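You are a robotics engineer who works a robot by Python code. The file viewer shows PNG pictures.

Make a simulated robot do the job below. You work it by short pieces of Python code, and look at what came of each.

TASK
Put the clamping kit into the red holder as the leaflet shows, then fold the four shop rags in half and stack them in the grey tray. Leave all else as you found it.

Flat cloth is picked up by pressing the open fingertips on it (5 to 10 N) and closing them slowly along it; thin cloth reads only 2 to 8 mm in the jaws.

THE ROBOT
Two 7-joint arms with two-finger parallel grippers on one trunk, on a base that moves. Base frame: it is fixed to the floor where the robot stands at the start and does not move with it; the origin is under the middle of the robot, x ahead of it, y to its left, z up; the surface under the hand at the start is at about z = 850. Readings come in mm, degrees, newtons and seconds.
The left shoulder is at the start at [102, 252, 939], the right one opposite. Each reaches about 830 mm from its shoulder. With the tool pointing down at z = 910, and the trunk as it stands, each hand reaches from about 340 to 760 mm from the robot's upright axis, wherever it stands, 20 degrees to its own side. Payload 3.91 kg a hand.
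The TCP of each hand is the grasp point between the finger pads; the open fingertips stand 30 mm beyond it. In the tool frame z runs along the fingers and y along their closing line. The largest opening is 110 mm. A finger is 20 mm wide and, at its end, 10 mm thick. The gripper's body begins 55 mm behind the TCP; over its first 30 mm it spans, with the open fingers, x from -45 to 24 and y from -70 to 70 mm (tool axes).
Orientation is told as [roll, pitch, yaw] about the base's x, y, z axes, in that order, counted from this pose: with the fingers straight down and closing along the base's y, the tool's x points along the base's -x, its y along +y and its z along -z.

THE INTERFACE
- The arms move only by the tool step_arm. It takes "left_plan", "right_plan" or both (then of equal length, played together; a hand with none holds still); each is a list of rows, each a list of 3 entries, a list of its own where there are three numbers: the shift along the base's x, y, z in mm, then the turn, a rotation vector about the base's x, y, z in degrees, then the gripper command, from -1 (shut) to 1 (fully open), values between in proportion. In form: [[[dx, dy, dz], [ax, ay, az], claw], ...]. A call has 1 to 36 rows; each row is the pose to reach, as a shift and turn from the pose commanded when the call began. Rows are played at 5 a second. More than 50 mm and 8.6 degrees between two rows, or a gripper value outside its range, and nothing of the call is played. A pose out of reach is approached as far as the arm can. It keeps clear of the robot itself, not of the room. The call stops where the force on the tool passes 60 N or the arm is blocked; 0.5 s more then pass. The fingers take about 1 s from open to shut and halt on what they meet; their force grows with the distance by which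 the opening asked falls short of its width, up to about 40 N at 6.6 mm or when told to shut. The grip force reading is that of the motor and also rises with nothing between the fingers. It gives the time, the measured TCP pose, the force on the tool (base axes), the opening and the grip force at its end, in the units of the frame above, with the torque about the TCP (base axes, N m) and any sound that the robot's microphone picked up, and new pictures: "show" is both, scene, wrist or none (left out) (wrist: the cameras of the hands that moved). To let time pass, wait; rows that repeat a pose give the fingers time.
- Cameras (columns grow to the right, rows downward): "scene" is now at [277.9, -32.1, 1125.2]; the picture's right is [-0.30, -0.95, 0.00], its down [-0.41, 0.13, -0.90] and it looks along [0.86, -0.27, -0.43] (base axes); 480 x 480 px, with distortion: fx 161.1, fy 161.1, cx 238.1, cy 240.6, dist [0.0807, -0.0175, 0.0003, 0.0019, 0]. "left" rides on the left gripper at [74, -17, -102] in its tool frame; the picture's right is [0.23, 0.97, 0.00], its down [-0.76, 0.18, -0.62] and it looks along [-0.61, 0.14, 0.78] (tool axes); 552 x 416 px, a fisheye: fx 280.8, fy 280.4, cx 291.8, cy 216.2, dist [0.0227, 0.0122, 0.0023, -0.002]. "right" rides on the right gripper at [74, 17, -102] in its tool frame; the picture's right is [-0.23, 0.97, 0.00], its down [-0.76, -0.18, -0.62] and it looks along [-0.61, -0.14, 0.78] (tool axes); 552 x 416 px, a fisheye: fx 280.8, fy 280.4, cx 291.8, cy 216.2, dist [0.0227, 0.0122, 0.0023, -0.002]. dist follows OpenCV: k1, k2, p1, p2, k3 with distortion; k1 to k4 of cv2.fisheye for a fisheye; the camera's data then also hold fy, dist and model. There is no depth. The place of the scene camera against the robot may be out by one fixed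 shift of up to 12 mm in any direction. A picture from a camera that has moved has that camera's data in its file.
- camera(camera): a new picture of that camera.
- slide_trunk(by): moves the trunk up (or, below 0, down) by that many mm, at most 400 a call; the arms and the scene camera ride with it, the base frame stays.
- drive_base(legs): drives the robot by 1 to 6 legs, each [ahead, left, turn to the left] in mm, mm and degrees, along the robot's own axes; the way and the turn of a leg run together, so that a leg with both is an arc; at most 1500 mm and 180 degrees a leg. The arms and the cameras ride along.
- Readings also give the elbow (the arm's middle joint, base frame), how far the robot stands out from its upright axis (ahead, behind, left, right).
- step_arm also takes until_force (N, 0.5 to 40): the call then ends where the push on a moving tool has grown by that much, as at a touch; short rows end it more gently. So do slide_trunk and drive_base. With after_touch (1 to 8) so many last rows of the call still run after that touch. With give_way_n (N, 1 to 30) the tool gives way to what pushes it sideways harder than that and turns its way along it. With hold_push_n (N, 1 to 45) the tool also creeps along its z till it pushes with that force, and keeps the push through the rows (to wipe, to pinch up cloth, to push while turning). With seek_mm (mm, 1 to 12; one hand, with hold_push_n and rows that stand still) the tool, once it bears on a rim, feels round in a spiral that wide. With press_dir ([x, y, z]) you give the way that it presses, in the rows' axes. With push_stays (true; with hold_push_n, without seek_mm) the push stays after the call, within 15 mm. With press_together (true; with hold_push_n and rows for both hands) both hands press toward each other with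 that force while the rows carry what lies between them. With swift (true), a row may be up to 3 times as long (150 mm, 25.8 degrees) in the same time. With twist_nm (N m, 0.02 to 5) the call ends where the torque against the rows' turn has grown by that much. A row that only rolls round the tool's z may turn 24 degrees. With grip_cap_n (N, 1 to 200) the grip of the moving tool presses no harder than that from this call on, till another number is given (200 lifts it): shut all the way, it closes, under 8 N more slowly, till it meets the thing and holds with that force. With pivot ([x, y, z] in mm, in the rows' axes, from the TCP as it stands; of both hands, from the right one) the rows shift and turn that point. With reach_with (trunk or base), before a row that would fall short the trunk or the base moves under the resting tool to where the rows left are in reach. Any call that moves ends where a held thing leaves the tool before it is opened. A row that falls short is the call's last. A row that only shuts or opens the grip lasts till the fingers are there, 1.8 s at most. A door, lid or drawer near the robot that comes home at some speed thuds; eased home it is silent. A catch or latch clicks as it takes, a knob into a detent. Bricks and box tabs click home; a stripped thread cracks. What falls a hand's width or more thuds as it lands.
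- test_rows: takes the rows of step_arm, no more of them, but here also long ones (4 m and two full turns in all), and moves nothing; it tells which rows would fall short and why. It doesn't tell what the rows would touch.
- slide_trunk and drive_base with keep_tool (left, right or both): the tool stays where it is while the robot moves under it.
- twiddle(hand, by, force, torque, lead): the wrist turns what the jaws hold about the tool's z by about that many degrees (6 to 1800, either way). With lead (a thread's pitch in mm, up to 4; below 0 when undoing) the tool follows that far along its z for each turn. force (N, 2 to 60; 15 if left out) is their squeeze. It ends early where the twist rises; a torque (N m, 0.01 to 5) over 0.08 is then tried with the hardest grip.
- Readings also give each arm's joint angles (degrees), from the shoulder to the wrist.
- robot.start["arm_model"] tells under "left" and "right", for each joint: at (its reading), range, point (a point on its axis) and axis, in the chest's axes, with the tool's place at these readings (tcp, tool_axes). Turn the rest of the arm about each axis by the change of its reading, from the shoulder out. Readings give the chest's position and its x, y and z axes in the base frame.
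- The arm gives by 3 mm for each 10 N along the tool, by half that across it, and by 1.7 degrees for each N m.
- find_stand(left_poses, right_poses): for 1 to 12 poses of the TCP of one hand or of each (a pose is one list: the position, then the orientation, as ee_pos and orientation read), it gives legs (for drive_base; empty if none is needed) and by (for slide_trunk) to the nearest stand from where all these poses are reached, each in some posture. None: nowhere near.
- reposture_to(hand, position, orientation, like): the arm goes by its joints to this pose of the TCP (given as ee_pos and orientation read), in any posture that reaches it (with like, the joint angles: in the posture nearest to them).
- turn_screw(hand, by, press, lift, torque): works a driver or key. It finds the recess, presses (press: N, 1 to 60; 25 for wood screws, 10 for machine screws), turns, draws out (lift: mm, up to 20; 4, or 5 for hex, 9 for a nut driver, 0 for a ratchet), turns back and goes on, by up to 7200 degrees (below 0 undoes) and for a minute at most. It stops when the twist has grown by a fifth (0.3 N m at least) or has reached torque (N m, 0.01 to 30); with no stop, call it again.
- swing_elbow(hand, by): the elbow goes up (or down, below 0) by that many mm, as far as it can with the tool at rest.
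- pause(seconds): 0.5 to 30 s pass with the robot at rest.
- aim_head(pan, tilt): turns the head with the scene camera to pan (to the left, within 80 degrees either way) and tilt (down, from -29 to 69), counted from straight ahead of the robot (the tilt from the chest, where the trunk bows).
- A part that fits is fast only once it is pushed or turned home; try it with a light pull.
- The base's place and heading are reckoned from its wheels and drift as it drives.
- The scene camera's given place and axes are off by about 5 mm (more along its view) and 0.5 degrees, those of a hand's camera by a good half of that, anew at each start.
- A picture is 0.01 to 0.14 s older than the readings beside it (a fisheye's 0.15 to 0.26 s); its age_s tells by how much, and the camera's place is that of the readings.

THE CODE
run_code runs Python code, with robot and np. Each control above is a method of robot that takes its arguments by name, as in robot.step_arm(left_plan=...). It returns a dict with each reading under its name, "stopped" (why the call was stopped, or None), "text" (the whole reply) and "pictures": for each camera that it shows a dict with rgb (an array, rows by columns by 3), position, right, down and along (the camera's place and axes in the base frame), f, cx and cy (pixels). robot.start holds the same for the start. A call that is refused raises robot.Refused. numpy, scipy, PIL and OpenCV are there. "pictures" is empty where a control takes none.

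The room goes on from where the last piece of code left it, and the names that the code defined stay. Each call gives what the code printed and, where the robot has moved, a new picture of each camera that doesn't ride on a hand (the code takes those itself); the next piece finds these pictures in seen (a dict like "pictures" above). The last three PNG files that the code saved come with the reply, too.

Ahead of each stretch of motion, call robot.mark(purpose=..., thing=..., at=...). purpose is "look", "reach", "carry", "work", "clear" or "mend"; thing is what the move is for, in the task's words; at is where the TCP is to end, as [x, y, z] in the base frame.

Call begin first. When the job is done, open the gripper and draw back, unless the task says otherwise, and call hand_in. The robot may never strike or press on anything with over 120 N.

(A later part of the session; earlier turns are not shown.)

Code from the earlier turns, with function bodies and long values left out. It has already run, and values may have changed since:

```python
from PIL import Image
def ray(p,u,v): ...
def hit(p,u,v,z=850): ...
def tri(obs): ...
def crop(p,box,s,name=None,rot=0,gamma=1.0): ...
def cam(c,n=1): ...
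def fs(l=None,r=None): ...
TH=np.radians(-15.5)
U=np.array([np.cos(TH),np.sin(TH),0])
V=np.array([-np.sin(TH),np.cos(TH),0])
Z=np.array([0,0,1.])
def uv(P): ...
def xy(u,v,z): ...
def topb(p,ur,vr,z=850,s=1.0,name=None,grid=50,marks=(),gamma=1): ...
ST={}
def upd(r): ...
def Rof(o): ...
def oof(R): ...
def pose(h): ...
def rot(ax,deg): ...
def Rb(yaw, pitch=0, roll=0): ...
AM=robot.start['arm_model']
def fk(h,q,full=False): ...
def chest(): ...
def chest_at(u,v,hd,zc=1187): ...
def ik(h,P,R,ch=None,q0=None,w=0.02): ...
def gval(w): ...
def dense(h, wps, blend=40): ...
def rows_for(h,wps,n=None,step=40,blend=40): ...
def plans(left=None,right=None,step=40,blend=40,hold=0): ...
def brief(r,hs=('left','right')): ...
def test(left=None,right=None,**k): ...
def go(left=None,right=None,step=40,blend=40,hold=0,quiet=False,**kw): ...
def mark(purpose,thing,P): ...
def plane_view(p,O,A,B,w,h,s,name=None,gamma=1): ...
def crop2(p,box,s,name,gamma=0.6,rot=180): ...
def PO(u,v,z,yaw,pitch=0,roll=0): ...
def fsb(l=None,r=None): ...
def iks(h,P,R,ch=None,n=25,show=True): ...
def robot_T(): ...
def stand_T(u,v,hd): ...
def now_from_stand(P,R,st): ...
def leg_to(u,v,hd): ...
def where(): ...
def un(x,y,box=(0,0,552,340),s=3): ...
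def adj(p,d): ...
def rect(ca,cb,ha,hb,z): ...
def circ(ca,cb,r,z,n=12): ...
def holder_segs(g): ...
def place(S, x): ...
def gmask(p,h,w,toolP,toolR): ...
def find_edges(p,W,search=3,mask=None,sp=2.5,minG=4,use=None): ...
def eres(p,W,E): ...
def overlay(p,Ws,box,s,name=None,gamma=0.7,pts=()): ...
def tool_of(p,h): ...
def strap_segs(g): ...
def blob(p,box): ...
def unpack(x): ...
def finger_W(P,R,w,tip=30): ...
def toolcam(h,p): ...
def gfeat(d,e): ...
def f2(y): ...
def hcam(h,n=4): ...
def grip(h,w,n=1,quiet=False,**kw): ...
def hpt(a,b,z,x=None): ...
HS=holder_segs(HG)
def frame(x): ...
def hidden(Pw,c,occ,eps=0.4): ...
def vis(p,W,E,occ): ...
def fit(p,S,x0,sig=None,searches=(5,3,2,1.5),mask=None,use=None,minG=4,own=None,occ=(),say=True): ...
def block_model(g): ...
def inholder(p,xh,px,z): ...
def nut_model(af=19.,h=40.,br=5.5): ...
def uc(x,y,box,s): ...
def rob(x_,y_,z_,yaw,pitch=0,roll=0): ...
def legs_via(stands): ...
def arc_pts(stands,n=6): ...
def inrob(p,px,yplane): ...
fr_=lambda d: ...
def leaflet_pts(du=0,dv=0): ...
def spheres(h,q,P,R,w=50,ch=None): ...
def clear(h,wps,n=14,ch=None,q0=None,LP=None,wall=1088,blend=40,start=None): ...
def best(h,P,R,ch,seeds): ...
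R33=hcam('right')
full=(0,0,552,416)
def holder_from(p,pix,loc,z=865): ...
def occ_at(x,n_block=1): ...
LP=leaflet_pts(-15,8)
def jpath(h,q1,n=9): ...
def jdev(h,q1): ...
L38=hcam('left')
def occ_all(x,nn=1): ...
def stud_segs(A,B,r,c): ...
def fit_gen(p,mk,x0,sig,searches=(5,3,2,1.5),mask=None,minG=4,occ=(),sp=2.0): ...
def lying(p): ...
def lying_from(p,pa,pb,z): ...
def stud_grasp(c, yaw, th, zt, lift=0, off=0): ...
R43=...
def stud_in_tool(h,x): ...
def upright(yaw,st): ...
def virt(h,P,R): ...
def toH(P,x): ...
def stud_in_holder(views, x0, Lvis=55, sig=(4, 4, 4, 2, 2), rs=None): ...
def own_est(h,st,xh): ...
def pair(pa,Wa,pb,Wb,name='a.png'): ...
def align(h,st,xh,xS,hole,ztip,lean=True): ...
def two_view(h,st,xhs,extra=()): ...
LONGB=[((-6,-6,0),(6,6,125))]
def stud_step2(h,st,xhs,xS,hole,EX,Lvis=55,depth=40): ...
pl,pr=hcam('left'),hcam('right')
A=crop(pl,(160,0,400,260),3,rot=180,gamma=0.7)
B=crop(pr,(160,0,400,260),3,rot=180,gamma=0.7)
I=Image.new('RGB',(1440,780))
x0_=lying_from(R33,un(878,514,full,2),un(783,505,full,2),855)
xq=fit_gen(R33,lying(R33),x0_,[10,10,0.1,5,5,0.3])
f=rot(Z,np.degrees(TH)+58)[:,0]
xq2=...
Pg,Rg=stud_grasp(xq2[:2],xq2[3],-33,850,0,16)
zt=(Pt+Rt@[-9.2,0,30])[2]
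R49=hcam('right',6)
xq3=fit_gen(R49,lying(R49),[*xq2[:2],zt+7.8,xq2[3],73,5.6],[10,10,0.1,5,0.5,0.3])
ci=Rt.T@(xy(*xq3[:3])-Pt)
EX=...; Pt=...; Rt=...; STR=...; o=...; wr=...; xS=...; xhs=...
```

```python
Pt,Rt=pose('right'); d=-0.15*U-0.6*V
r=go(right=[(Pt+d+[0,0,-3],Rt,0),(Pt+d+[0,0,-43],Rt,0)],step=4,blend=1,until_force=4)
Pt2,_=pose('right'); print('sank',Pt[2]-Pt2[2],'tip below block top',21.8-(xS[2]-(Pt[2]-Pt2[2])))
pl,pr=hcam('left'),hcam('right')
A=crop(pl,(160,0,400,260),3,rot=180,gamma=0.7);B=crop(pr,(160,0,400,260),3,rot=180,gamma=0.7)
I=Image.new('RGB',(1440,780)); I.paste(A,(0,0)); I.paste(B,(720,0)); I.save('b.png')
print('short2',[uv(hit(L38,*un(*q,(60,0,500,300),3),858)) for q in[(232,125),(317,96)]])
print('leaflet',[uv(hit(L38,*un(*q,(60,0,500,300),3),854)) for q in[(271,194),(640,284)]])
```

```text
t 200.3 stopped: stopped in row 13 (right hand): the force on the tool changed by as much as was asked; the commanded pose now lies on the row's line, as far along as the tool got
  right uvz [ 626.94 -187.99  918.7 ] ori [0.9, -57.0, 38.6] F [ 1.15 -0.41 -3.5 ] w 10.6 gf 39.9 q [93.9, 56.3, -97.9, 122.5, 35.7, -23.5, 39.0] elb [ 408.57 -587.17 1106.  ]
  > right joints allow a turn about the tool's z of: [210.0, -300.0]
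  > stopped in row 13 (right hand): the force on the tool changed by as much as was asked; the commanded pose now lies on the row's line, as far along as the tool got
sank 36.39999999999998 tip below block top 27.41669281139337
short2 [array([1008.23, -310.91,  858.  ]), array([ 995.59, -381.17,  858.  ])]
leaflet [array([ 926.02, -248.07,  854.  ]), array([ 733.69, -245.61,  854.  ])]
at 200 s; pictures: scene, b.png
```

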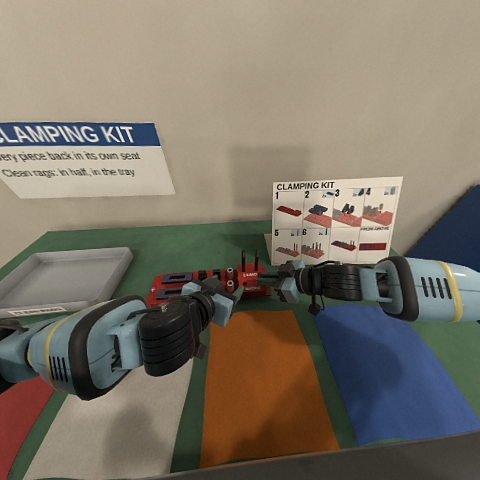

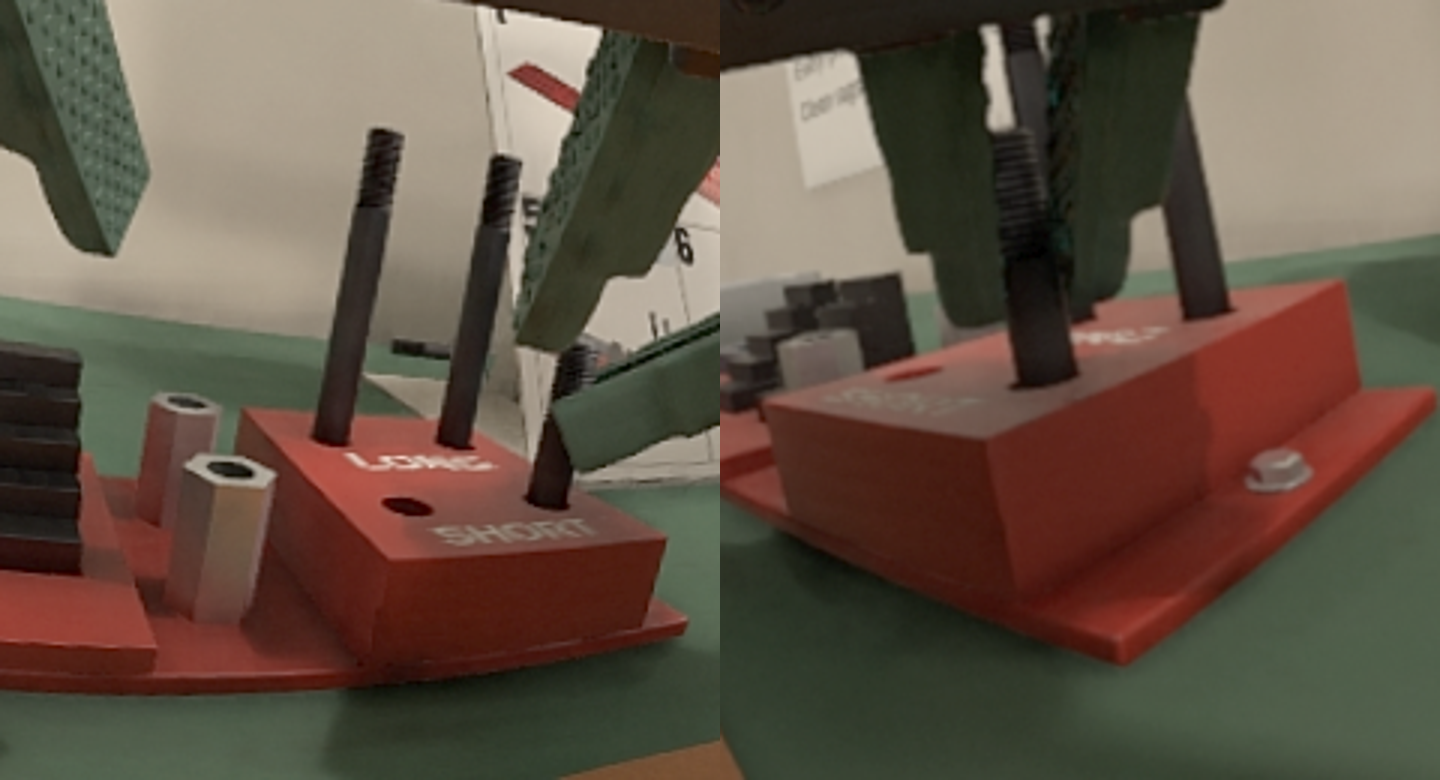

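```python
Pt,Rt=pose('right'); f=rot(Z,np.degrees(TH)+55)[:,0]
Prr,Rrr=rob(400,-300,1020,50,45)
mark('clear','first short stud',Prr)
grip('right',28,quiet=True)
go(right=[(Pt-f*40+[0,0,10],Rt,28),(Prr,Rrr,60)],step=35,blend=25)
LP=leaflet_pts(-8,6)
for yw,th in[(80,-33),(92,-33),(-100,33),(-88,33)]:
    Pg,Rg=stud_grasp([1000,-345],yw,th,852,0,16 if th<0 else -16); print(yw,th,uv(Pg),end=' ')
    fsb(l=[(*uv(Pg),yw,th),(*uv(Pg-Rg@[0,0,60]),yw,th)])
    for st,zc in[((165,-250,-45),1185),((165,-250,-45),1110),((150,-200,-60),1140)]:
        ch=chest_at(*st,zc); m,q,el=best('left',Pg,Rg,ch,[[90,60,-70,50,80,-80,120 if th<0 else -60]])
        S=spheres('left',q,Pg,Rg,30,ch); dl=min((np.linalg.norm(LP-uv(c),axis=1).min()-r_,nm) for c,r_,nm in S); dw=min(1085-uv(c)[0]-r_ for c,r_,nm in S)
        print('    ',st,zc,round(m),q.round(),uv(el).round(),'leaf',round(dl[0]),dl[1],'wall',round(dw))
```

```text
t 203.1 stopped: None
  right uvz [ 557.3 -374.7 1019.9] ori [0.6, -45.3, 34.5] F [ 0.56 -0.16 -3.3 ] w 58.6 gf 0.0 q [120.8, 93.1, -102.9, 134.5, 95.9, -42.4, -12.8] elb [ 223.85 -661.23 1172.2 ]
  > right joints allow a turn about the tool's z of: [180.0, -160.0]
80 -33 [1004.74 -318.12  882.17] legs: [[600.0, -900.0, 0.0]] by: -100.0 -> u,v [ 760.98 -973.16] hd 0.3
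     (165, -250, -45) 1185 -17 [ 94.  38. -53.  11.  95. -75.  89.] [ 699. -161. 1108.] leaf -1 fore wall -1
     (165, -250, -45) 1110 9 [107.  40. -49.  11.  88. -86.  92.] [ 717. -168. 1070.] leaf -6 fore wall -1
     (150, -200, -60) 1140 20 [ 92.  60. -51.  22. 102. -82.  96.] [ 725. -141. 1074.] leaf 8 fore wall -1
92 -33 [ 999.05 -317.72  882.17] legs: [[600.0, -900.0, 0.0]] by: -100.0 -> u,v [ 760.98 -973.16] hd 0.3
     (165, -250, -45) 1185 10 [ 94.  39. -54.  12.  97. -72. 100.] [ 698. -160. 1106.] leaf -1 fore wall 18
     (165, -250, -45) 1110 39 [ 97.  53. -55.  42.  97. -76. 119.] [ 715.  -86. 1039.] leaf 28 fore wall 18
     (150, -200, -60) 1140 44 [ 82.  71. -54.  46. 109. -68. 118.] [ 722.  -75. 1072.] leaf 29 fore wall 18
-100 33 [1004.74 -318.12  882.17] legs: [[600.0, -900.0, 0.0]] by: -100.0 -> u,v [ 760.98 -973.16] hd 0.3
     (165, -250, -45) 1185 -17 [ 94.  38. -53.  11.  95. -75. -91.] [ 699. -161. 1108.] leaf -1 fore wall 2
     (165, -250, -45) 1110 9 [107.  40. -50.  11.  89. -86. -88.] [ 717. -168. 1070.] leaf -6 fore wall 2
     (150, -200, -60) 1140 21 [ 92.  60. -51.  23. 102. -81. -84.] [ 725. -140. 1073.] leaf 8 fore wall 2
-88 33 [ 999.05 -317.72  882.17] legs: [[600.0, -900.0, 0.0]] by: -100.0 -> u,v [ 760.98 -973.16] hd 0.3
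     (165, -250, -45) 1185 10 [ 94.  39. -54.  12.  97. -72. -80.] [ 698. -158. 1105.] leaf 0 fore wall 17
     (165, -250, -45) 1110 39 [ 97.  53. -55.  43.  97. -76. -61.] [ 715.  -86. 1039.] leaf 28 fore wall 17
     (150, -200, -60) 1140 44 [ 82.  71. -54.  46. 109. -68. -62.] [ 722.  -75. 1072.] leaf 29 fore wall 17
at 203 s; pictures: scene
```

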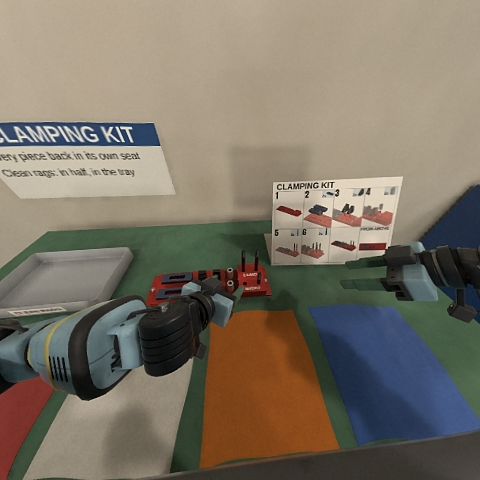

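```python
for u_ in(900,930,960,980,1000):
    print(u_,end=' '); fsb(l=[(u_,-100,885,80,-33)])
for yw,th in[(100,-40),(105,-45),(110,-40),(115,-45)]:
    Pg,Rg=stud_grasp([1003,-329],yw,th,852,0,0); print(yw,th,end=' '); fsb(l=[(*uv(Pg),yw,th)])
studs=np.array([[692,v_,z_] for v_ in(-122,-167) for z_ in np.arange(890,986,8)],float)
for yw,th in[(100,-40),(105,-42),(110,-40),(115,-42)]:
    Pg,Rg=stud_grasp([1003,-329],yw,th,852,0,0); print(yw,th)
    for st in[(150,-250,-45),(150,-330,-45),(150,-400,-45),(125,-280,-60)]:
        ch=chest_at(*st,1185); m,q,el=best('left',Pg,Rg,ch,[[90,60,-70,50,80,-80,120]])
        S=spheres('left',q,Pg,Rg,30,ch); dl=min((np.linalg.norm(LP-uv(c),axis=1).min()-r_,nm) for c,r_,nm in S); dw=min(1085-uv(c)[0]-r_ for c,r_,nm in S); ds=min(np.linalg.norm(studs-uv(c),axis=1).min()-r_ for c,r_,nm in S)
        print('    ',st,round(m),q.round(),uv(el).round(),'leaf',round(dl[0]),dl[1],'wall',round(dw),'studs',round(ds))
```

```text
900 legs: [[0.0, -75.0, 0.0], [0.0, 0.0, -30.0]] by: 0.0 -> u,v [ 156.67 -151.31] hd -29.7
930 legs: None
by: None
960 legs: None
by: None
980 legs: None
by: None
1000 legs: None
by: None
100 -40 legs: [[600.0, -900.0, 0.0]] by: -100.0 -> u,v [ 760.98 -973.16] hd 0.3
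105 -45 legs: [[600.0, -900.0, 0.0]] by: -100.0 -> u,v [ 760.98 -973.16] hd 0.3
110 -40 legs: [[600.0, -900.0, 0.0]] by: -100.0 -> u,v [ 760.98 -973.16] hd 0.3
115 -45 legs: [[600.0, -900.0, 0.0]] by: -100.0 -> u,v [ 760.98 -973.16] hd 0.3
100 -40
     (150, -250, -45) 12 [ 90.  41. -50.  14. 101. -66. 103.] [ 683. -145. 1095.] leaf 13 fore wall 25 studs 55
     (150, -330, -45) 25 [ 82.  53. -48.  27. 106. -68. 103.] [ 680. -148. 1083.] leaf 12 fore wall 25 studs 43
     (150, -400, -45) 21 [ 80.  57. -46.  23. 109. -72.  96.] [ 677. -192. 1088.] leaf -6 fore wall 25 studs 49
     (125, -280, -60) 31 [ 65.  70. -43.  33. 120. -64. 104.] [ 685. -135. 1093.] leaf 16 fore wall 25 studs 51
105 -42
     (150, -250, -45) 31 [ 82.  48. -50.  33. 103. -59. 116.] [ 679.  -93. 1074.] leaf 27 fore wall 32 studs 36
     (150, -330, -45) 36 [ 76.  57. -47.  38. 109. -61. 112.] [ 673. -117. 1076.] leaf 20 fore wall 32 studs 35
     (150, -400, -45) 33 [ 72.  62. -45.  35. 114. -65. 104.] [ 666. -157. 1081.] leaf 8 fore wall 32 studs 42
     (125, -280, -60) 40 [ 52.  72. -31.  42. 119. -57. 111.] [ 677. -109. 1088.] leaf 22 fore wall 32 studs 47
110 -40
     (150, -250, -45) 38 [ 81.  51. -53.  40. 100. -55. 128.] [ 678.  -78. 1075.] leaf 23 fore wall 39 studs 42
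     (150, -330, -45) 43 [ 75.  60. -51.  45. 107. -56. 122.] [ 670. -101. 1080.] leaf 16 fore wall 39 studs 41
     (150, -400, -45) 42 [ 70.  66. -49.  44. 115. -58. 114.] [ 661. -138. 1088.] leaf 4 fore wall 39 studs 50
     (125, -280, -60) 46 [ 46.  73. -25.  48. 113. -53. 122.] [ 674.  -96. 1089.] leaf 17 fore wall 39 studs 50
115 -42
     (150, -250, -45) 36 [ 78.  54. -54.  47.  99. -49. 136.] [ 675.  -58. 1072.] leaf 28 fore wall 47 studs 44
     (150, -330, -45) 42 [ 70.  63. -48.  51. 105. -50. 130.] [ 663.  -84. 1076.] leaf 19 fore wall 47 studs 39
     (150, -400, -45) 46 [ 67.  69. -51.  50. 118. -51. 120.] [ 655. -119. 1092.] leaf 8 fore wall 47 studs 49
     (125, -280, -60) 41 [ 45.  78. -35.  54. 123. -43. 126.] [ 673.  -80. 1109.] leaf 20 fore wall 47 studs 65
at 203 s; pictures: scene
```

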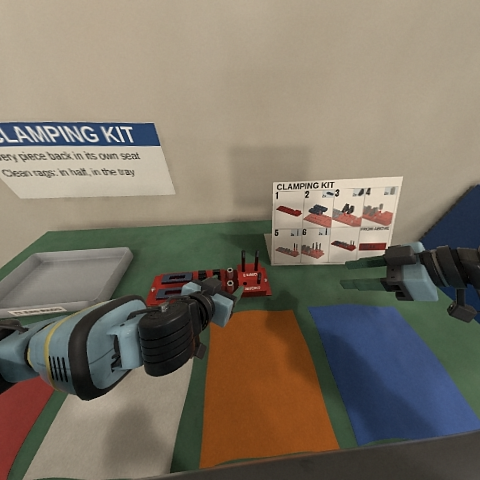

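```python
for yw,th in[(100,-50),(105,-50),(110,-50),(105,-55)]:
    Pg,Rg=stud_grasp([1003,-329],yw,th,852,0,0); print(yw,th)
    for st in[(138,-230,-45),(138,-300,-45),(125,-200,-55),(125,-260,-55)]:
        ch=chest_at(*st,1185)
        for q0 in([80,55,-50,45,100,-55,120],[100,65,-95,45,100,-45,120]):
            q,e,a,el=ik('left',Pg,Rg,ch,q0,0.02)
            S=spheres('left',q,Pg,Rg,30,ch); dl=min((np.linalg.norm(LP-uv(c),axis=1).min()-r_,nm) for c,r_,nm in S); dw=min(1085-uv(c)[0]-r_ for c,r_,nm in S); ds=min(np.linalg.norm(studs-uv(c),axis=1).min()-r_ for c,r_,nm in S)
            print('    ',st,round(e),q.round(),uv(el).round(),'leaf',round(dl[0]),dl[1],'wall',round(dw),'studs',round(ds))
```

```text
100 -50
     (138, -230, -45) 6 [ 88.  39. -45.  11. 109. -62.  95.] [ 668. -129. 1086.] leaf 31 fore wall 27 studs 46
     (138, -230, -45) 6 [ 89.  40. -53.  11. 117. -61.  94.] [ 668. -129. 1086.] leaf 31 fore wall 27 studs 46
     (138, -300, -45) 4 [ 86.  45. -46.  11. 115. -68.  90.] [ 671. -163. 1086.] leaf 20 fore wall 27 studs 45
     (138, -300, -45) 4 [ 87.  46. -60.  11. 127. -66.  90.] [ 671. -163. 1086.] leaf 20 fore wall 27 studs 45
     (125, -200, -55) 2 [ 84.  49. -41.  11. 112. -64.  94.] [ 677. -133. 1085.] leaf 34 fore wall 27 studs 44
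     (125, -200, -55) 2 [ 85.  50. -59.  11. 130. -63.  93.] [ 677. -133. 1085.] leaf 34 fore wall 27 studs 44
     (125, -260, -55) 0 [ 76.  56. -37.  18. 115. -67.  93.] [ 677. -144. 1078.] leaf 27 fore wall 27 studs 38
     (125, -260, -55) 0 [ 81.  58. -64.  18. 139. -64.  91.] [ 679. -143. 1085.] leaf 29 fore wall 27 studs 45
105 -50
     (138, -230, -45) 0 [ 87.  40. -43.  14. 107. -60. 100.] [ 667. -124. 1081.] leaf 31 fore wall 35 studs 41
     (138, -230, -45) 0 [ 90.  41. -67.  14. 130. -57.  98.] [ 668. -123. 1084.] leaf 32 fore wall 35 studs 44
     (138, -300, -45) 0 [ 78.  50. -41.  26. 111. -61. 101.] [ 664. -126. 1068.] leaf 31 fore wall 35 studs 29
     (138, -300, -45) 0 [ 84.  53. -68.  26. 135. -57.  98.] [ 668. -122. 1083.] leaf 32 fore wall 35 studs 43
     (125, -200, -55) 0 [ 73.  56. -39.  31. 113. -55. 108.] [ 673.  -83. 1066.] leaf 44 fore wall 35 studs 33
     (125, -200, -55) 0 [ 81.  59. -68.  31. 137. -50. 103.] [ 680.  -80. 1086.] leaf 44 fore wall 35 studs 51
     (125, -260, -55) 0 [ 65.  62. -36.  35. 119. -57. 105.] [ 669.  -99. 1068.] leaf 39 fore wall 35 studs 30
     (125, -260, -55) 0 [ 77.  66. -69.  35. 144. -51.  99.] [ 677.  -97. 1093.] leaf 39 fore wall 35 studs 53
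110 -50
     (138, -230, -45) 0 [ 79.  47. -45.  33. 106. -51. 115.] [ 662.  -76. 1060.] leaf 40 fore wall 43 studs 27
     (138, -230, -45) 0 [ 86.  50. -71.  33. 130. -46. 111.] [ 670.  -72. 1082.] leaf 41 fore wall 43 studs 44
     (138, -300, -45) 0 [ 72.  55. -41.  38. 112. -54. 112.] [ 656.  -95. 1060.] leaf 34 fore wall 43 studs 22
     (138, -300, -45) 0 [ 83.  58. -71.  38. 136. -47. 107.] [ 665.  -90. 1087.] leaf 35 fore wall 43 studs 43
     (125, -200, -55) 0 [ 68.  59. -40.  41. 113. -47. 118.] [ 670.  -57. 1063.] leaf 46 fore wall 43 studs 36
     (125, -200, -55) 0 [ 80.  63. -72.  41. 137. -41. 112.] [ 680.  -56. 1093.] leaf 46 fore wall 43 studs 58
     (125, -260, -55) 0 [ 60.  66. -37.  44. 120. -48. 113.] [ 665.  -75. 1070.] leaf 40 fore wall 43 studs 34
     (125, -260, -55) 0 [ 76.  70. -72.  44. 146. -42. 105.] [ 675.  -76. 1103.] leaf 40 fore wall 43 studs 59
105 -55
     (138, -230, -45) 0 [ 85.  40. -39.  13. 111. -59.  95.] [ 665. -119. 1074.] leaf 41 fore wall 36 studs 33
     (138, -230, -45) 0 [ 87.  42. -63.  13. 134. -57.  93.] [ 666. -118. 1076.] leaf 41 fore wall 36 studs 34
     (138, -300, -45) 0 [ 76.  49. -36.  24. 115. -62.  96.] [ 661. -125. 1061.] leaf 39 fore wall 36 studs 23
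     (138, -300, -45) 0 [ 82.  52. -63.  24. 139. -58.  93.] [ 666. -121. 1074.] leaf 40 fore wall 36 studs 33
     (125, -200, -55) 0 [ 70.  55. -34.  30. 117. -54. 103.] [ 670.  -79. 1057.] leaf 52 hand0 wall 36 studs 27
     (125, -200, -55) 0 [ 77.  59. -63.  30. 142. -50.  98.] [ 677.  -75. 1077.] leaf 52 hand0 wall 36 studs 42
     (125, -260, -55) 0 [ 61.  61. -30.  34. 123. -57. 100.] [ 666.  -97. 1058.] leaf 48 fore wall 36 studs 23
     (125, -260, -55) 0 [ 72.  66. -63.  34. 150. -52.  93.] [ 674.  -95. 1084.] leaf 48 fore wall 36 studs 42
at 203 s; pictures: none, as the robot has not moved
```

```python
print('front edge',[uv(hit(R43,*un(*q,(0,0,552,320),3),849)) for q in[(1226,760),(700,925)]])
stD=(133,-215,-46)
Pa,Ra=xy(820,40,1050),Rb(108,-30)
Pn,Rn=now_from_stand(Pa,Ra,stD); print(uv(Pn),oof(Rn))
Pt,Rt=pose('left')
wl=[(xy(540,60,1020),Rb(-5,35),50),(xy(480,350,1060),Rb(70,-5),40),(Pn,Rn,36)]
clear('left',wl,n=8,LP=LP); o=test(left=wl,step=42)
```

```text
front edge [array([ 279.06, -735.92,  849.  ]), array([ 278.51, -570.25,  849.  ])]
[ 446.56  596.54 1050.  ] [  0.   30.  138.8]
[581. -56. 965.] err 0 leaf 223 hand4 wall 458 tab 82 elb [ 459.  325. 1016.] [ 79.  31. -81. 135.  12. -80.  66.]
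[ 545.   48. 1014.] err 5 leaf 333 hand4 wall 514 tab 129 elb [ 466.  341. 1047.] [  84.   34.  -64.  143.   43. -112.   79.]
[ 522.  149. 1032.] err 9 leaf 431 hand4 wall 536 tab 164 elb [ 418.  417. 1082.] [  84.   50.  -50.  143.   69. -114.   96.]
[ 501.  250. 1046.] err 0 leaf 534 hand4 wall 534 tab 219 elb [ 309.  492. 1137.] [  80.   74.  -41.  140.   88. -104.  105.]
[ 481.  349. 1059.] err 0 leaf 629 hand12 wall 533 tab 247 elb [ 219.  510. 1193.] [ 79.  93. -44. 126. 104. -98. 105.]
[ 469.  432. 1057.] err 0 leaf 712 hand12 wall 559 tab 239 elb [ 142.  499. 1233.] [ 82. 109. -56. 116. 112. -83. 107.]
[ 458.  514. 1053.] err 0 leaf 802 hand0 wall 579 tab 230 elb [ 106.  488. 1243.] [ 85. 115. -65. 105. 119. -73. 113.]
[ 447.  597. 1050.] err 0 leaf 870 hand0 wall 596 tab 223 elb [  95.  484. 1241.] [ 86. 117. -72.  92. 126. -66. 123.]
left hand would fall short: row 5, 6, 7, 8, 9, 10, 11, 12, 13, 14, 15, 16, 30, 31 (row 5: joint 4 at its end (1 is at the shoulder); short by 29.0 mm and 7.0 degrees; another posture of the arm reaches the last pose; with reach_with the robot looks for a place from which the rows are in reach)
at 203 s; pictures: scene
```

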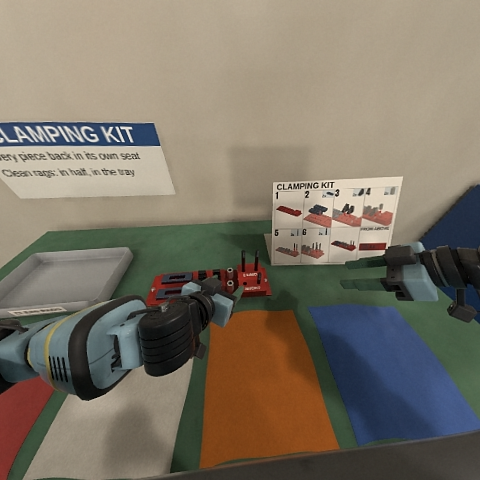

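```python
import inspect
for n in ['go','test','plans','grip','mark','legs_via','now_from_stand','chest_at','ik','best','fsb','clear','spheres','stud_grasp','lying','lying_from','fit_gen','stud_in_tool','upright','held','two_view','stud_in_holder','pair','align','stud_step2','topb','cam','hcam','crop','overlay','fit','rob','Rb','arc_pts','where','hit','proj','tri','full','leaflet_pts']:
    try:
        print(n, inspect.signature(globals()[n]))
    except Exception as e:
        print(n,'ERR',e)
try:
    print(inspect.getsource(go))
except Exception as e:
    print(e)
where()
p=cam('scene',1)
full(p,'scene_now')
print(ST.keys())
```

```text
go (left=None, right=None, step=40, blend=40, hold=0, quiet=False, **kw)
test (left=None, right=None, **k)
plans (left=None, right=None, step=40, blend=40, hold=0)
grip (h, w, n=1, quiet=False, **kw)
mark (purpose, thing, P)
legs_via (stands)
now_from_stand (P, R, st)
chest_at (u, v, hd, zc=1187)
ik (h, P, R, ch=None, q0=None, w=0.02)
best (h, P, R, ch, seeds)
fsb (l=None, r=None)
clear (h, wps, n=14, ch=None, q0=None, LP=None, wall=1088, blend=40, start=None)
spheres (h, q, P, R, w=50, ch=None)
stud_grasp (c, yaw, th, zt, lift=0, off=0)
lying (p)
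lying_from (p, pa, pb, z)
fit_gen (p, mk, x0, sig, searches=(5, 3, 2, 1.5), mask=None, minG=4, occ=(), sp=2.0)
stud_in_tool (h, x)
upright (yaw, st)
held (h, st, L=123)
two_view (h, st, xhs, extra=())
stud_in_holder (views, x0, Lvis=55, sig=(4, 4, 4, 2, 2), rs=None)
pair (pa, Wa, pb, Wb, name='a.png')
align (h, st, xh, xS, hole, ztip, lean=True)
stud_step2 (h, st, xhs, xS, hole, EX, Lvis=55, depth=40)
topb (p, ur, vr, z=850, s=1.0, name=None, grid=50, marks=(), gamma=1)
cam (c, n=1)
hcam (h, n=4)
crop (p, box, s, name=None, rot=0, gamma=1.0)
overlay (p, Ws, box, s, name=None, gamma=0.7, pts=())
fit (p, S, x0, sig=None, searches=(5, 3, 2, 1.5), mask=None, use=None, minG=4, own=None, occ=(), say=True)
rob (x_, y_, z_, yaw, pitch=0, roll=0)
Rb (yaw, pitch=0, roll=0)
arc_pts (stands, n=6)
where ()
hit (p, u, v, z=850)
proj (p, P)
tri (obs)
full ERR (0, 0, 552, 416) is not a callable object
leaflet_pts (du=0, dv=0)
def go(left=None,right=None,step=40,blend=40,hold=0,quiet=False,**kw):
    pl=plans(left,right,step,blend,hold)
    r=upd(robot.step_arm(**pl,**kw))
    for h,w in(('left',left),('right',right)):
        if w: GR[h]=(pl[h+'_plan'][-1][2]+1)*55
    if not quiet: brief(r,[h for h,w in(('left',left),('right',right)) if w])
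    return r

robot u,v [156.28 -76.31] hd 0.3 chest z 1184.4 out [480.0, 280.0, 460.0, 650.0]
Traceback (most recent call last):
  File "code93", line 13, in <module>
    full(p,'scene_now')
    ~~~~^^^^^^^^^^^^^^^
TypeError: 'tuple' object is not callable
at 203 s; pictures: none, as the robot has not moved
```

```python
p=cam('scene',4)
crop(p,(0,0,480,480),2,'a.png')
topb(p,(250,1050),(-740,740),852,0.9,'b.png',grid=100)
print(robot.start['arm_model']['left'])
```

```text
{'at': [163.85, 3.12, -77.8, 77.53, -56.8, 108.58, -96.18], 'range': [[-66.0, 170.0], [-23.0, 147.0], [-147.0, 147.0], [2.0, 144.0], [-164.0, 164.0], [-115.0, 115.0], [-172.0, 172.0]], 'point': [[20.0, 182.0, 0.0], [20.0, 252.0, 0.0], [47.7, 257.4, 95.8], [106.8, 240.8, 322.5], [104.0, 156.2, 380.8], [78.1, -40.4, 446.4], [112.5, -40.7, 403.5]], 'axis': [[0.0, -1.0, 0.0], [-0.9605, 0.0, 0.2781], [-0.2777, -0.0544, -0.9591], [0.9421, -0.211, -0.2608], [0.1238, 0.9412, -0.3143], [0.7767, 0.1052, 0.621], [-0.6248, 0.0044, 0.7808]], 'slides': [False, False, False, False, False, False, False], 'tcp': [196.8, -41.2, 298.1], 'tool_axes': [[-0.7808, 0.0024, -0.6248], [0.0046, 1.0, -0.002], [0.6248, -0.0044, -0.7808]]}
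at 203 s; pictures: a.png, b.png
```

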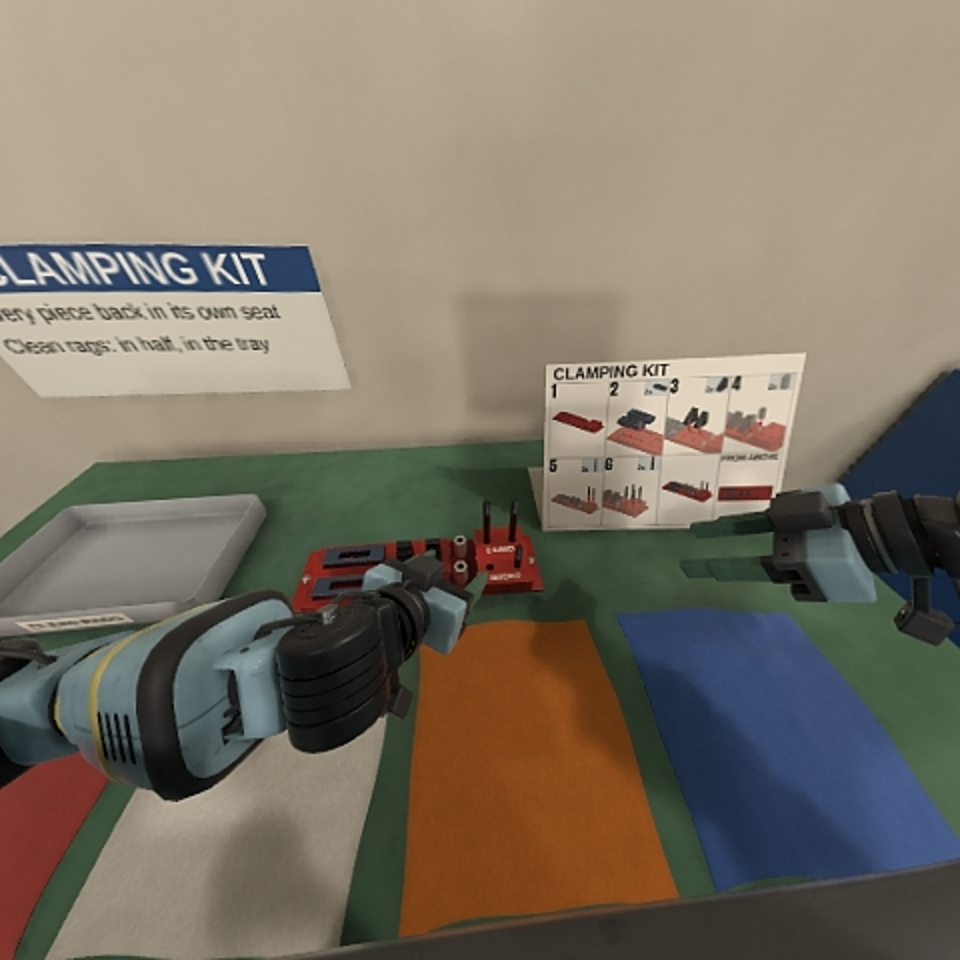

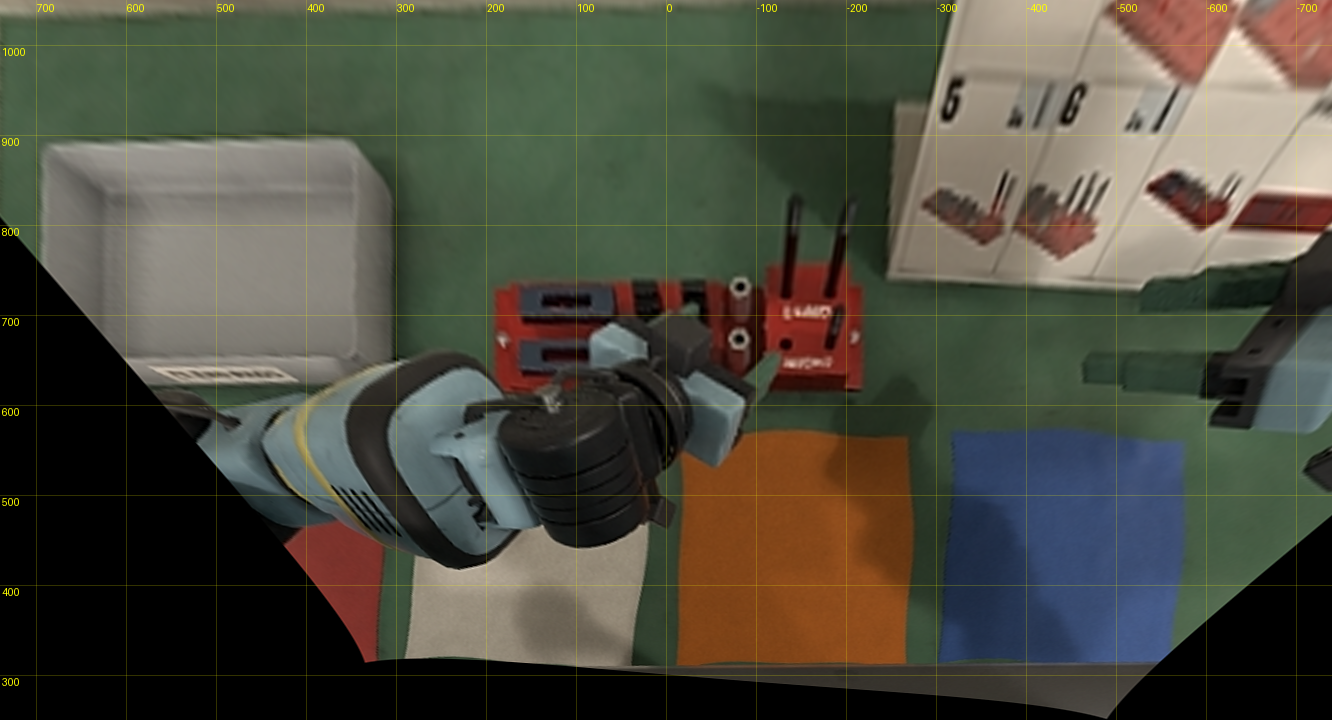

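```python
pics=[(k,v) for k,v in list(globals().items()) if isinstance(v,dict) and 'rgb' in v and v['rgb'].shape[0]==480]
for k,v in pics: print(k, uv(v['position']).round(), uv(v['along']).round(2))
stD=(133,-215,-46)
PD,RD=xy(820,40,1050),Rb(108,-30)
Pn,Rn=now_from_stand(PD,RD,stD); print(uv(Pn))
P0,R0=pose('left')
def rollz(R,a): return R@rot(Z,a)
for sg in(1,-1):
    Rm=rollz(Rb(-28,45),sg*90)
    q,e,a,el=ik('left',xy(530,280,1060),Rm); print(sg,q.round(),e,a,uv(el))
q,e,a,el=ik('left',Pn,Rn,q0=[79,31,-81,100,12,-60,-110]); print(q.round(),e,a,uv(el))
```

```text
p [ 344.  -84. 1350.] [ 0.74 -0.06 -0.67]
S0 [ 276.   43. 1125.] [ 0.9  -0.03 -0.43]
S1 [ 275.   31. 1122.] [ 0.88 -0.14 -0.45]
S2 [ 251.  116. 1126.] [ 0.69  0.59 -0.42]
S3 [ 170.   94. 1383.] [ 0.69  0.59 -0.42]
S4 [ 173.   -5. 1343.] [ 0.63 -0.22 -0.74]
S6 [ 174.   -5. 1342.] [ 0.63 -0.22 -0.74]
S7 [ 223.  -49. 1342.] [ 0.11 -0.66 -0.74]
S8 [ 305.   19. 1359.] [ 0.77 -0.15 -0.62]
S9 [ 305.   20. 1360.] [ 0.77 -0.15 -0.62]
S28 [ 235. -877. 1357.] [-0.44  0.65 -0.61]
S29 [ 372. -902. 1362.] [ 0.68  0.46 -0.57]
S32 [ 372. -902. 1362.] [ 0.68  0.46 -0.57]
S33 [ 344.  -84. 1350.] [ 0.74 -0.06 -0.67]
[ 446.56  596.54 1050.  ]
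1 [ 99. 105. -74. 142.  85. -44. -77.] 0.0336791338791299 0.020373507659583828 [ 148.33  504.35 1198.77]
-1 [  35.   32.   32.  142.   69. -114.   88.] 0.018160513360587018 0.00415204987015077 [287.59 363.96 912.57]
[ -65.   61.   93.  120.   76.  -66. -171.] 46.32399334807372 36.48525475295077 [  67.25  479.75 1172.43]
at 203 s; pictures: none, as the robot has not moved
```

```python
I=Image.new('RGB',(1440,480))
for i,k in enumerate(['S7','S28','S29']): I.paste(Image.fromarray(globals()[k]['rgb']),(480*i,0))
I.save('a.png')
rg=np.array(AM['left']['range'])
rng=np.random.default_rng(0)
sols=[]
for i in range(40):
    q0=rg[:,0]+rng.random(7)*(rg[:,1]-rg[:,0])
    q,e,a,el=ik('left',Pn,Rn,q0=q0,w=0.005)
    if e<2 and a<1: sols.append((q.round(),uv(el).round()))
for s in sorted(sols,key=lambda s:s[0][0]): print(s)
PG,RG=stud_grasp([1003,-329],110,-48,852); print(uv(PG))
chD=chest_at(*stD,1184.5)
sols=[]
for i in range(40):
    q0=rg[:,0]+rng.random(7)*(rg[:,1]-rg[:,0])
    q,e,a,el=ik('left',PG,RG,chD,q0=q0,w=0.005)
    if e<2 and a<1: sols.append((q.round(),uv(el).round()))
print()
for s in sorted(sols,key=lambda s:s[0][0]): print(s)
```

```text
(array([-46.,  65.,  86.,  92., 104., -86., 133.]), array([ 102.,  491., 1135.]))
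(array([-44.,  65.,  85.,  92., -77.,  87., -47.]), array([ 104.,  490., 1129.]))
(array([-37.,  65.,  82.,  92., -80.,  90., -46.]), array([ 109.,  490., 1115.]))
(array([-36.,  65.,  81.,  92., -80.,  90., -46.]), array([ 110.,  490., 1113.]))
(array([-17.,  63.,  73.,  92.,  92., -99., 135.]), array([ 132.,  486., 1075.]))
(array([-10.,  62.,  71.,  92., -92., 103., -45.]), array([ 143.,  483., 1061.]))
(array([   8.,   58.,   65.,   92., -102.,  114.,  -47.]), array([ 180.,  473., 1026.]))
(array([   9.,   58.,   65.,   92., -102.,  114.,  -47.]), array([ 182.,  473., 1025.]))
(array([   9.,   58.,   65.,   92., -102.,  114.,  -47.]), array([ 182.,  473., 1025.]))
(array([   9.,   58.,   65.,   92., -102.,  114.,  -47.]), array([ 182.,  473., 1025.]))
(array([  18.,  137.,  -63.,   92., -160.,  -51.,   71.]), array([ 235.,  424., 1398.]))
(array([ 65., 121., -65.,  92., 142., -57., 114.]), array([ 113.,  474., 1296.]))
(array([ 65., 121., -65.,  92., 142., -57., 114.]), array([ 113.,  474., 1296.]))
(array([ 66., 121., -65.,  92., -39.,  57., -66.]), array([ 112.,  474., 1294.]))
(array([ 77., 119., -69.,  92., -47.,  62., -61.]), array([ 101.,  480., 1266.]))
(array([ 87., 117., -73.,  92., -54.,  66., -57.]), array([  94.,  485., 1239.]))
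(array([104., 115., -80.,  92., 117., -73., 128.]), array([  91.,  489., 1198.]))
(array([107., 115., -81.,  92., 116., -74., 129.]), array([  91.,  489., 1193.]))
(array([108., 115., -81.,  92., -65.,  75., -51.]), array([  91.,  489., 1191.]))
(array([ 120.,   27.,   87.,   92.,  102.,  114., -141.]), array([ 486.,  356., 1213.]))
(array([ 120.,   27.,   87.,   92.,  102.,  114., -141.]), array([ 486.,  356., 1213.]))
(array([ 120.,   27.,   87.,   92.,  -78., -114.,   39.]), array([ 486.,  356., 1212.]))
(array([ 124.,   27.,   89.,   92.,  -82., -110.,   38.]), array([ 483.,  355., 1232.]))
(array([129., 114., -91.,  92., 106., -83., 132.]), array([  99.,  491., 1146.]))
(array([ 130.,   27.,   92.,   92.,   93.,  104., -143.]), array([ 476.,  355., 1260.]))
(array([134., 115., -94.,  92., 104., -86., 133.]), array([ 102.,  491., 1134.]))
(array([ 144.,   28.,   99.,   92.,   80.,   90., -142.]), array([ 446.,  360., 1319.]))
(array([ 149.,   29.,  101.,   92.,   76.,   86., -141.]), array([ 431.,  364., 1338.]))
(array([ 151.,  116., -102.,   92.,  -83.,   94.,  -46.]), array([ 117.,  488., 1099.]))
(array([ 158.,  116., -105.,   92.,   94.,  -97.,  134.]), array([ 125.,  487., 1085.]))
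(array([ 166.,   32.,  108.,   92.,   61.,   71., -135.]), array([ 372.,  380., 1383.]))
[ 997.7  -314.43  878.91]

(array([ 79.,  28.,  30.,  28.,  34., -69., 108.]), array([ 646., -137., 1042.]))
(array([  79.,   29.,   28.,   28., -144.,   69.,  -71.]), array([ 646., -136., 1041.]))
(array([ 79.,  42., -30.,  28.,  90., -56., 116.]), array([ 659.,  -92., 1058.]))
(array([ 79.,  41., -25.,  28.,  85., -57., 116.]), array([ 657.,  -95., 1055.]))
(array([ 79.,  42., -27.,  28., -93.,  57., -64.]), array([ 658.,  -93., 1056.]))
(array([ 79.,  41., -27.,  28.,  87., -57., 116.]), array([ 658.,  -94., 1056.]))
(array([ 80.,  43., -38.,  28., -83.,  54., -64.]), array([ 661.,  -88., 1062.]))
(array([ 80.,  27.,  37.,  28.,  27., -70., 106.]), array([ 646., -144., 1044.]))
(array([ 80.,  43., -38.,  28., -83.,  54., -64.]), array([ 661.,  -88., 1062.]))
(array([ 80.,  28.,  33.,  28.,  31., -70., 107.]), array([ 646., -140., 1043.]))
(array([ 81.,  44., -39.,  28., -82.,  54., -64.]), array([ 661.,  -88., 1063.]))
(array([ 81.,  44., -40.,  28., -81.,  54., -64.]), array([ 661.,  -88., 1064.]))
(array([ 83.,  24.,  50.,  28.,  14., -72., 103.]), array([ 645., -155., 1049.]))
(array([ 84.,  46., -56.,  28., 113., -50., 114.]), array([ 665.,  -84., 1074.]))
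(array([ 85.,  23.,  60.,  28.,   4., -72., 100.]), array([ 645., -162., 1055.]))
(array([ 86.,  47., -64.,  28., 121., -49., 113.]), array([ 667.,  -82., 1080.]))
(array([ 88.,  47., -71.,  28., -54.,  48., -67.]), array([ 668.,  -82., 1084.]))
(array([ 88.,  47., -69.,  28., -55.,  48., -67.]), array([ 668.,  -82., 1083.]))
(array([ 90.,  48., -77.,  28., -47.,  47., -69.]), array([ 669.,  -82., 1089.]))
(array([ 92.,  48., -86.,  28., 140., -45., 109.]), array([ 671.,  -83., 1094.]))
(array([ 94.,  21.,  90.,  28., 154.,  70., -89.]), array([ 650., -177., 1079.]))
(array([ 95.,  48., -94.,  28., -32.,  44., -72.]), array([ 672.,  -84., 1100.]))
(array([ 95.,  48., -95.,  28., -31.,  44., -73.]), array([ 672.,  -84., 1100.]))
(array([ 96.,  21., 100.,  28., 144.,  69., -92.]), array([ 652., -178., 1088.]))
(array([  96.,   48., -100.,   28.,  154.,  -44.,  106.]), array([ 673.,  -86., 1104.]))
(array([ 96.,  21.,  98.,  28., 146.,  69., -91.]), array([ 651., -178., 1086.]))
(array([ 98.,  22., 107.,  28., -43., -68.,  87.]), array([ 654., -178., 1095.]))
(array([ 100.,   47., -113.,   28.,  -13.,   43.,  -78.]), array([ 674.,  -89., 1111.]))
(array([101.,  22., 116.,  28., 128.,  66., -95.]), array([ 656., -177., 1103.]))
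(array([ 107.,   43., -143.,   28.,   20.,   43.,  -87.]), array([ 676., -105., 1127.]))
(array([ 107.,   43., -145.,   28.,   21.,   43.,  -88.]), array([ 676., -106., 1128.]))
(array([ 107.,   43., -146.,   28., -158.,  -44.,   92.]), array([ 676., -107., 1128.]))
at 203 s; pictures: a.png
```

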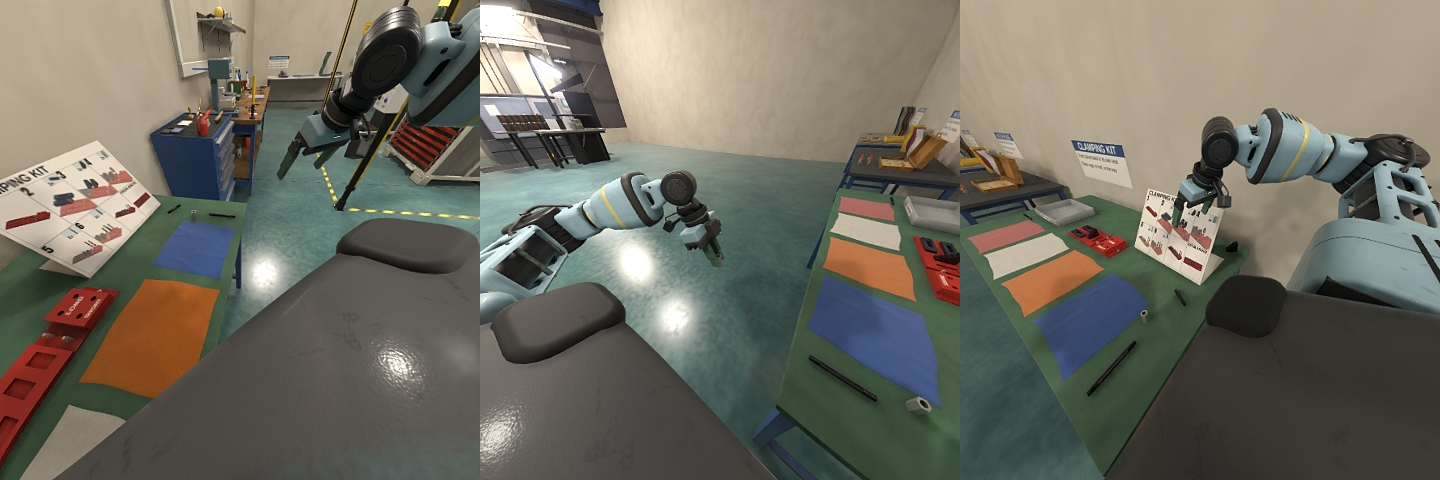

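```python
def fkw(h,q,ch=None):
    c,C=ch if ch is not None else chest(); p,T=fk(h,q); return C@p+c,C@T
qa=np.array(ST['left_joint angles']); qb=ik('left',Pn,Rn,q0=[95,115,-78,92,122,-70,125])[0]; print(qb.round())
wps=[]
for t in(0.25,0.5,0.75):
    P,R=fkw('left',qa+(qb-qa)*t); print(t,uv(P).round(),oof(R).round(),uv(R[:,2]).round(2))
    P=P.copy(); P[2]=max(P[2],1020); wps.append((P,R,None))
wps.append((Pn,Rn,36))
o=test(left=wps,step=45)
print(len(plans(left=wps,step=45)['left_plan']))
arc_pts([stD])
```

```text
[ 96. 116. -76.  92. 121. -70. 126.]
0.25 [634. 140. 890.] [ -6. -30.  -6.] [ 0.51 -0.02 -0.86]
0.5 [610. 334. 893.] [ -7. -11.  39.] [ 0.21  0.08 -0.97]
0.75 [542. 483. 951.] [-7.  7. 88.] [ 0.15 -0.09 -0.98]
left hand would fall short: row 27, 28 (row 27: joint 1, 7 at its end (1 is at the shoulder); short by 4.0 mm and 60.0 degrees; another posture of the arm reaches the last pose; with reach_with the robot looks for a place from which the rows are in reach)
28
[ 160. -100.] -7; [ 161. -124.] -15; [ 159. -148.] -23; [ 153. -171.] -31; [ 145. -194.] -38; [ 133. -215.] -46;
at 203 s; pictures: scene
```

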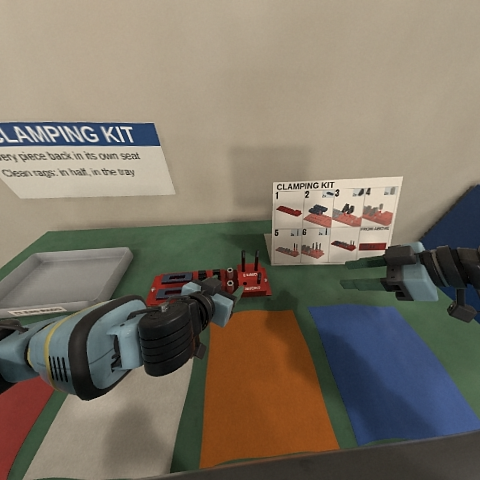

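```python
def jpath(h,qa,qb,ts,zmin):
    w=[]
    for t in ts:
        P,R=fkw(h,qa+(qb-qa)*t); P=P.copy(); P[2]=max(P[2],zmin); w.append((P,R,None))
    return w
for (uu,vv,zz,pt) in [(820,40,1050,-30),(860,-40,1050,-30),(860,-40,1030,-40),(900,-40,1030,-40),(900,-80,1020,-45),(880,0,1000,-45)]:
    PD,RD=xy(uu,vv,zz),Rb(108,pt); Pn,Rn=now_from_stand(PD,RD,stD)
    qb,e,a,el=ik('left',Pn,Rn,q0=[90,100,-78,80,125,-60,120]); 
    print((uu,vv,zz,pt),uv(Pn).round(),qb.round(),round(e),uv(el).round())
    for zmin in(960,1000):
        w=jpath('left',qa,qb,(0.25,0.5,0.75),zmin)+[(Pn,Rn,36)]
        print('   ',zmin,robot.test_rows(**plans(left=w,step=45))['text'][:200])
```

```text
(820, 40, 1050, -30) [ 447.  597. 1050.] [ 90. 117. -73.  92. 125. -67. 124.] 0 [  93.  485. 1233.]
    960 left hand would fall short: row 27, 28 (row 27: joint 1, 7 at its end (1 is at the shoulder); short by 5.0 mm and 60.0 degrees; another posture of the arm reaches the last pose; with reach_with the ro
    1000 left hand would fall short: row 27, 28 (row 27: joint 1, 7 at its end (1 is at the shoulder); short by 4.0 mm and 60.0 degrees; another posture of the arm reaches the last pose; with reach_with the ro
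(860, -40, 1050, -30) [ 532.  570. 1050.] [ 90. 104. -68.  89. 116. -68. 136.] 0 [ 157.  505. 1209.]
    960 left hand would fall short: row 27, 28 (row 27: joint 1, 7 at its end (1 is at the shoulder); short by 3.0 mm and 56.0 degrees; another posture of the arm reaches the last pose; with reach_with the ro
    1000 left hand would fall short: row 27, 28 (row 27: joint 1, 7 at its end (1 is at the shoulder); short by 3.0 mm and 56.0 degrees; another posture of the arm reaches the last pose; with reach_with the ro
(860, -40, 1030, -40) [ 532.  570. 1030.] [ 92. 107. -77.  90. 128. -56. 125.] 0 [ 140.  502. 1208.]
    960 left hand would fall short: row 27, 28 (row 27: joint 1, 7 at its end (1 is at the shoulder); short by 4.0 mm and 58.0 degrees; another posture of the arm reaches the last pose; with reach_with the ro
    1000 left hand would fall short: row 27, 28 (row 27: joint 1, 7 at its end (1 is at the shoulder); short by 3.0 mm and 58.0 degrees; another posture of the arm reaches the last pose; with reach_with the ro
(900, -40, 1030, -40) [ 560.  599. 1030.] [ 92. 100. -75.  78. 128. -61. 122.] 0 [ 177.  508. 1195.]
    960 left hand would fall short: row 27, 28 (row 27: joint 1, 7 at its end (1 is at the shoulder); short by 4.0 mm and 66.0 degrees; another posture of the arm reaches the last pose; with reach_with the ro
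    1000 left hand would fall short: row 27, 28 (row 27: joint 1, 7 at its end (1 is at the shoulder); short by 4.0 mm and 66.0 degrees; another posture of the arm reaches the last pose; with reach_with the ro
(900, -80, 1020, -45) [ 589.  571. 1020.] [ 92.  99. -78.  82. 131. -53. 122.] 0 [ 186.  509. 1190.]
    960 left hand would fall short: row 27, 28 (row 27: joint 1, 7 at its end (1 is at the shoulder); short by 4.0 mm and 63.0 degrees; another posture of the arm reaches the last pose; with reach_with the ro
    1000 left hand would fall short: row 27, 28 (row 27: joint 1, 7 at its end (1 is at the shoulder); short by 5.0 mm and 62.0 degrees; another posture of the arm reaches the last pose; with reach_with the ro
(880, 0, 1000, -45) [ 517.  612. 1000.] [ 96. 106. -88.  79. 140. -56. 108.] 0 [ 144.  504. 1196.]
    960 left hand would fall short: row 28, 29 (row 28: joint 1, 7 at its end (1 is at the shoulder); short by 5.0 mm and 69.0 degrees; another posture of the arm reaches the last pose; with reach_with the ro
    1000 left hand would fall short: row 28, 29 (row 28: joint 1, 7 at its end (1 is at the shoulder); short by 5.0 mm and 69.0 degrees; another posture of the arm reaches the last pose; with reach_with the ro
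at 203 s; pictures: scene
```

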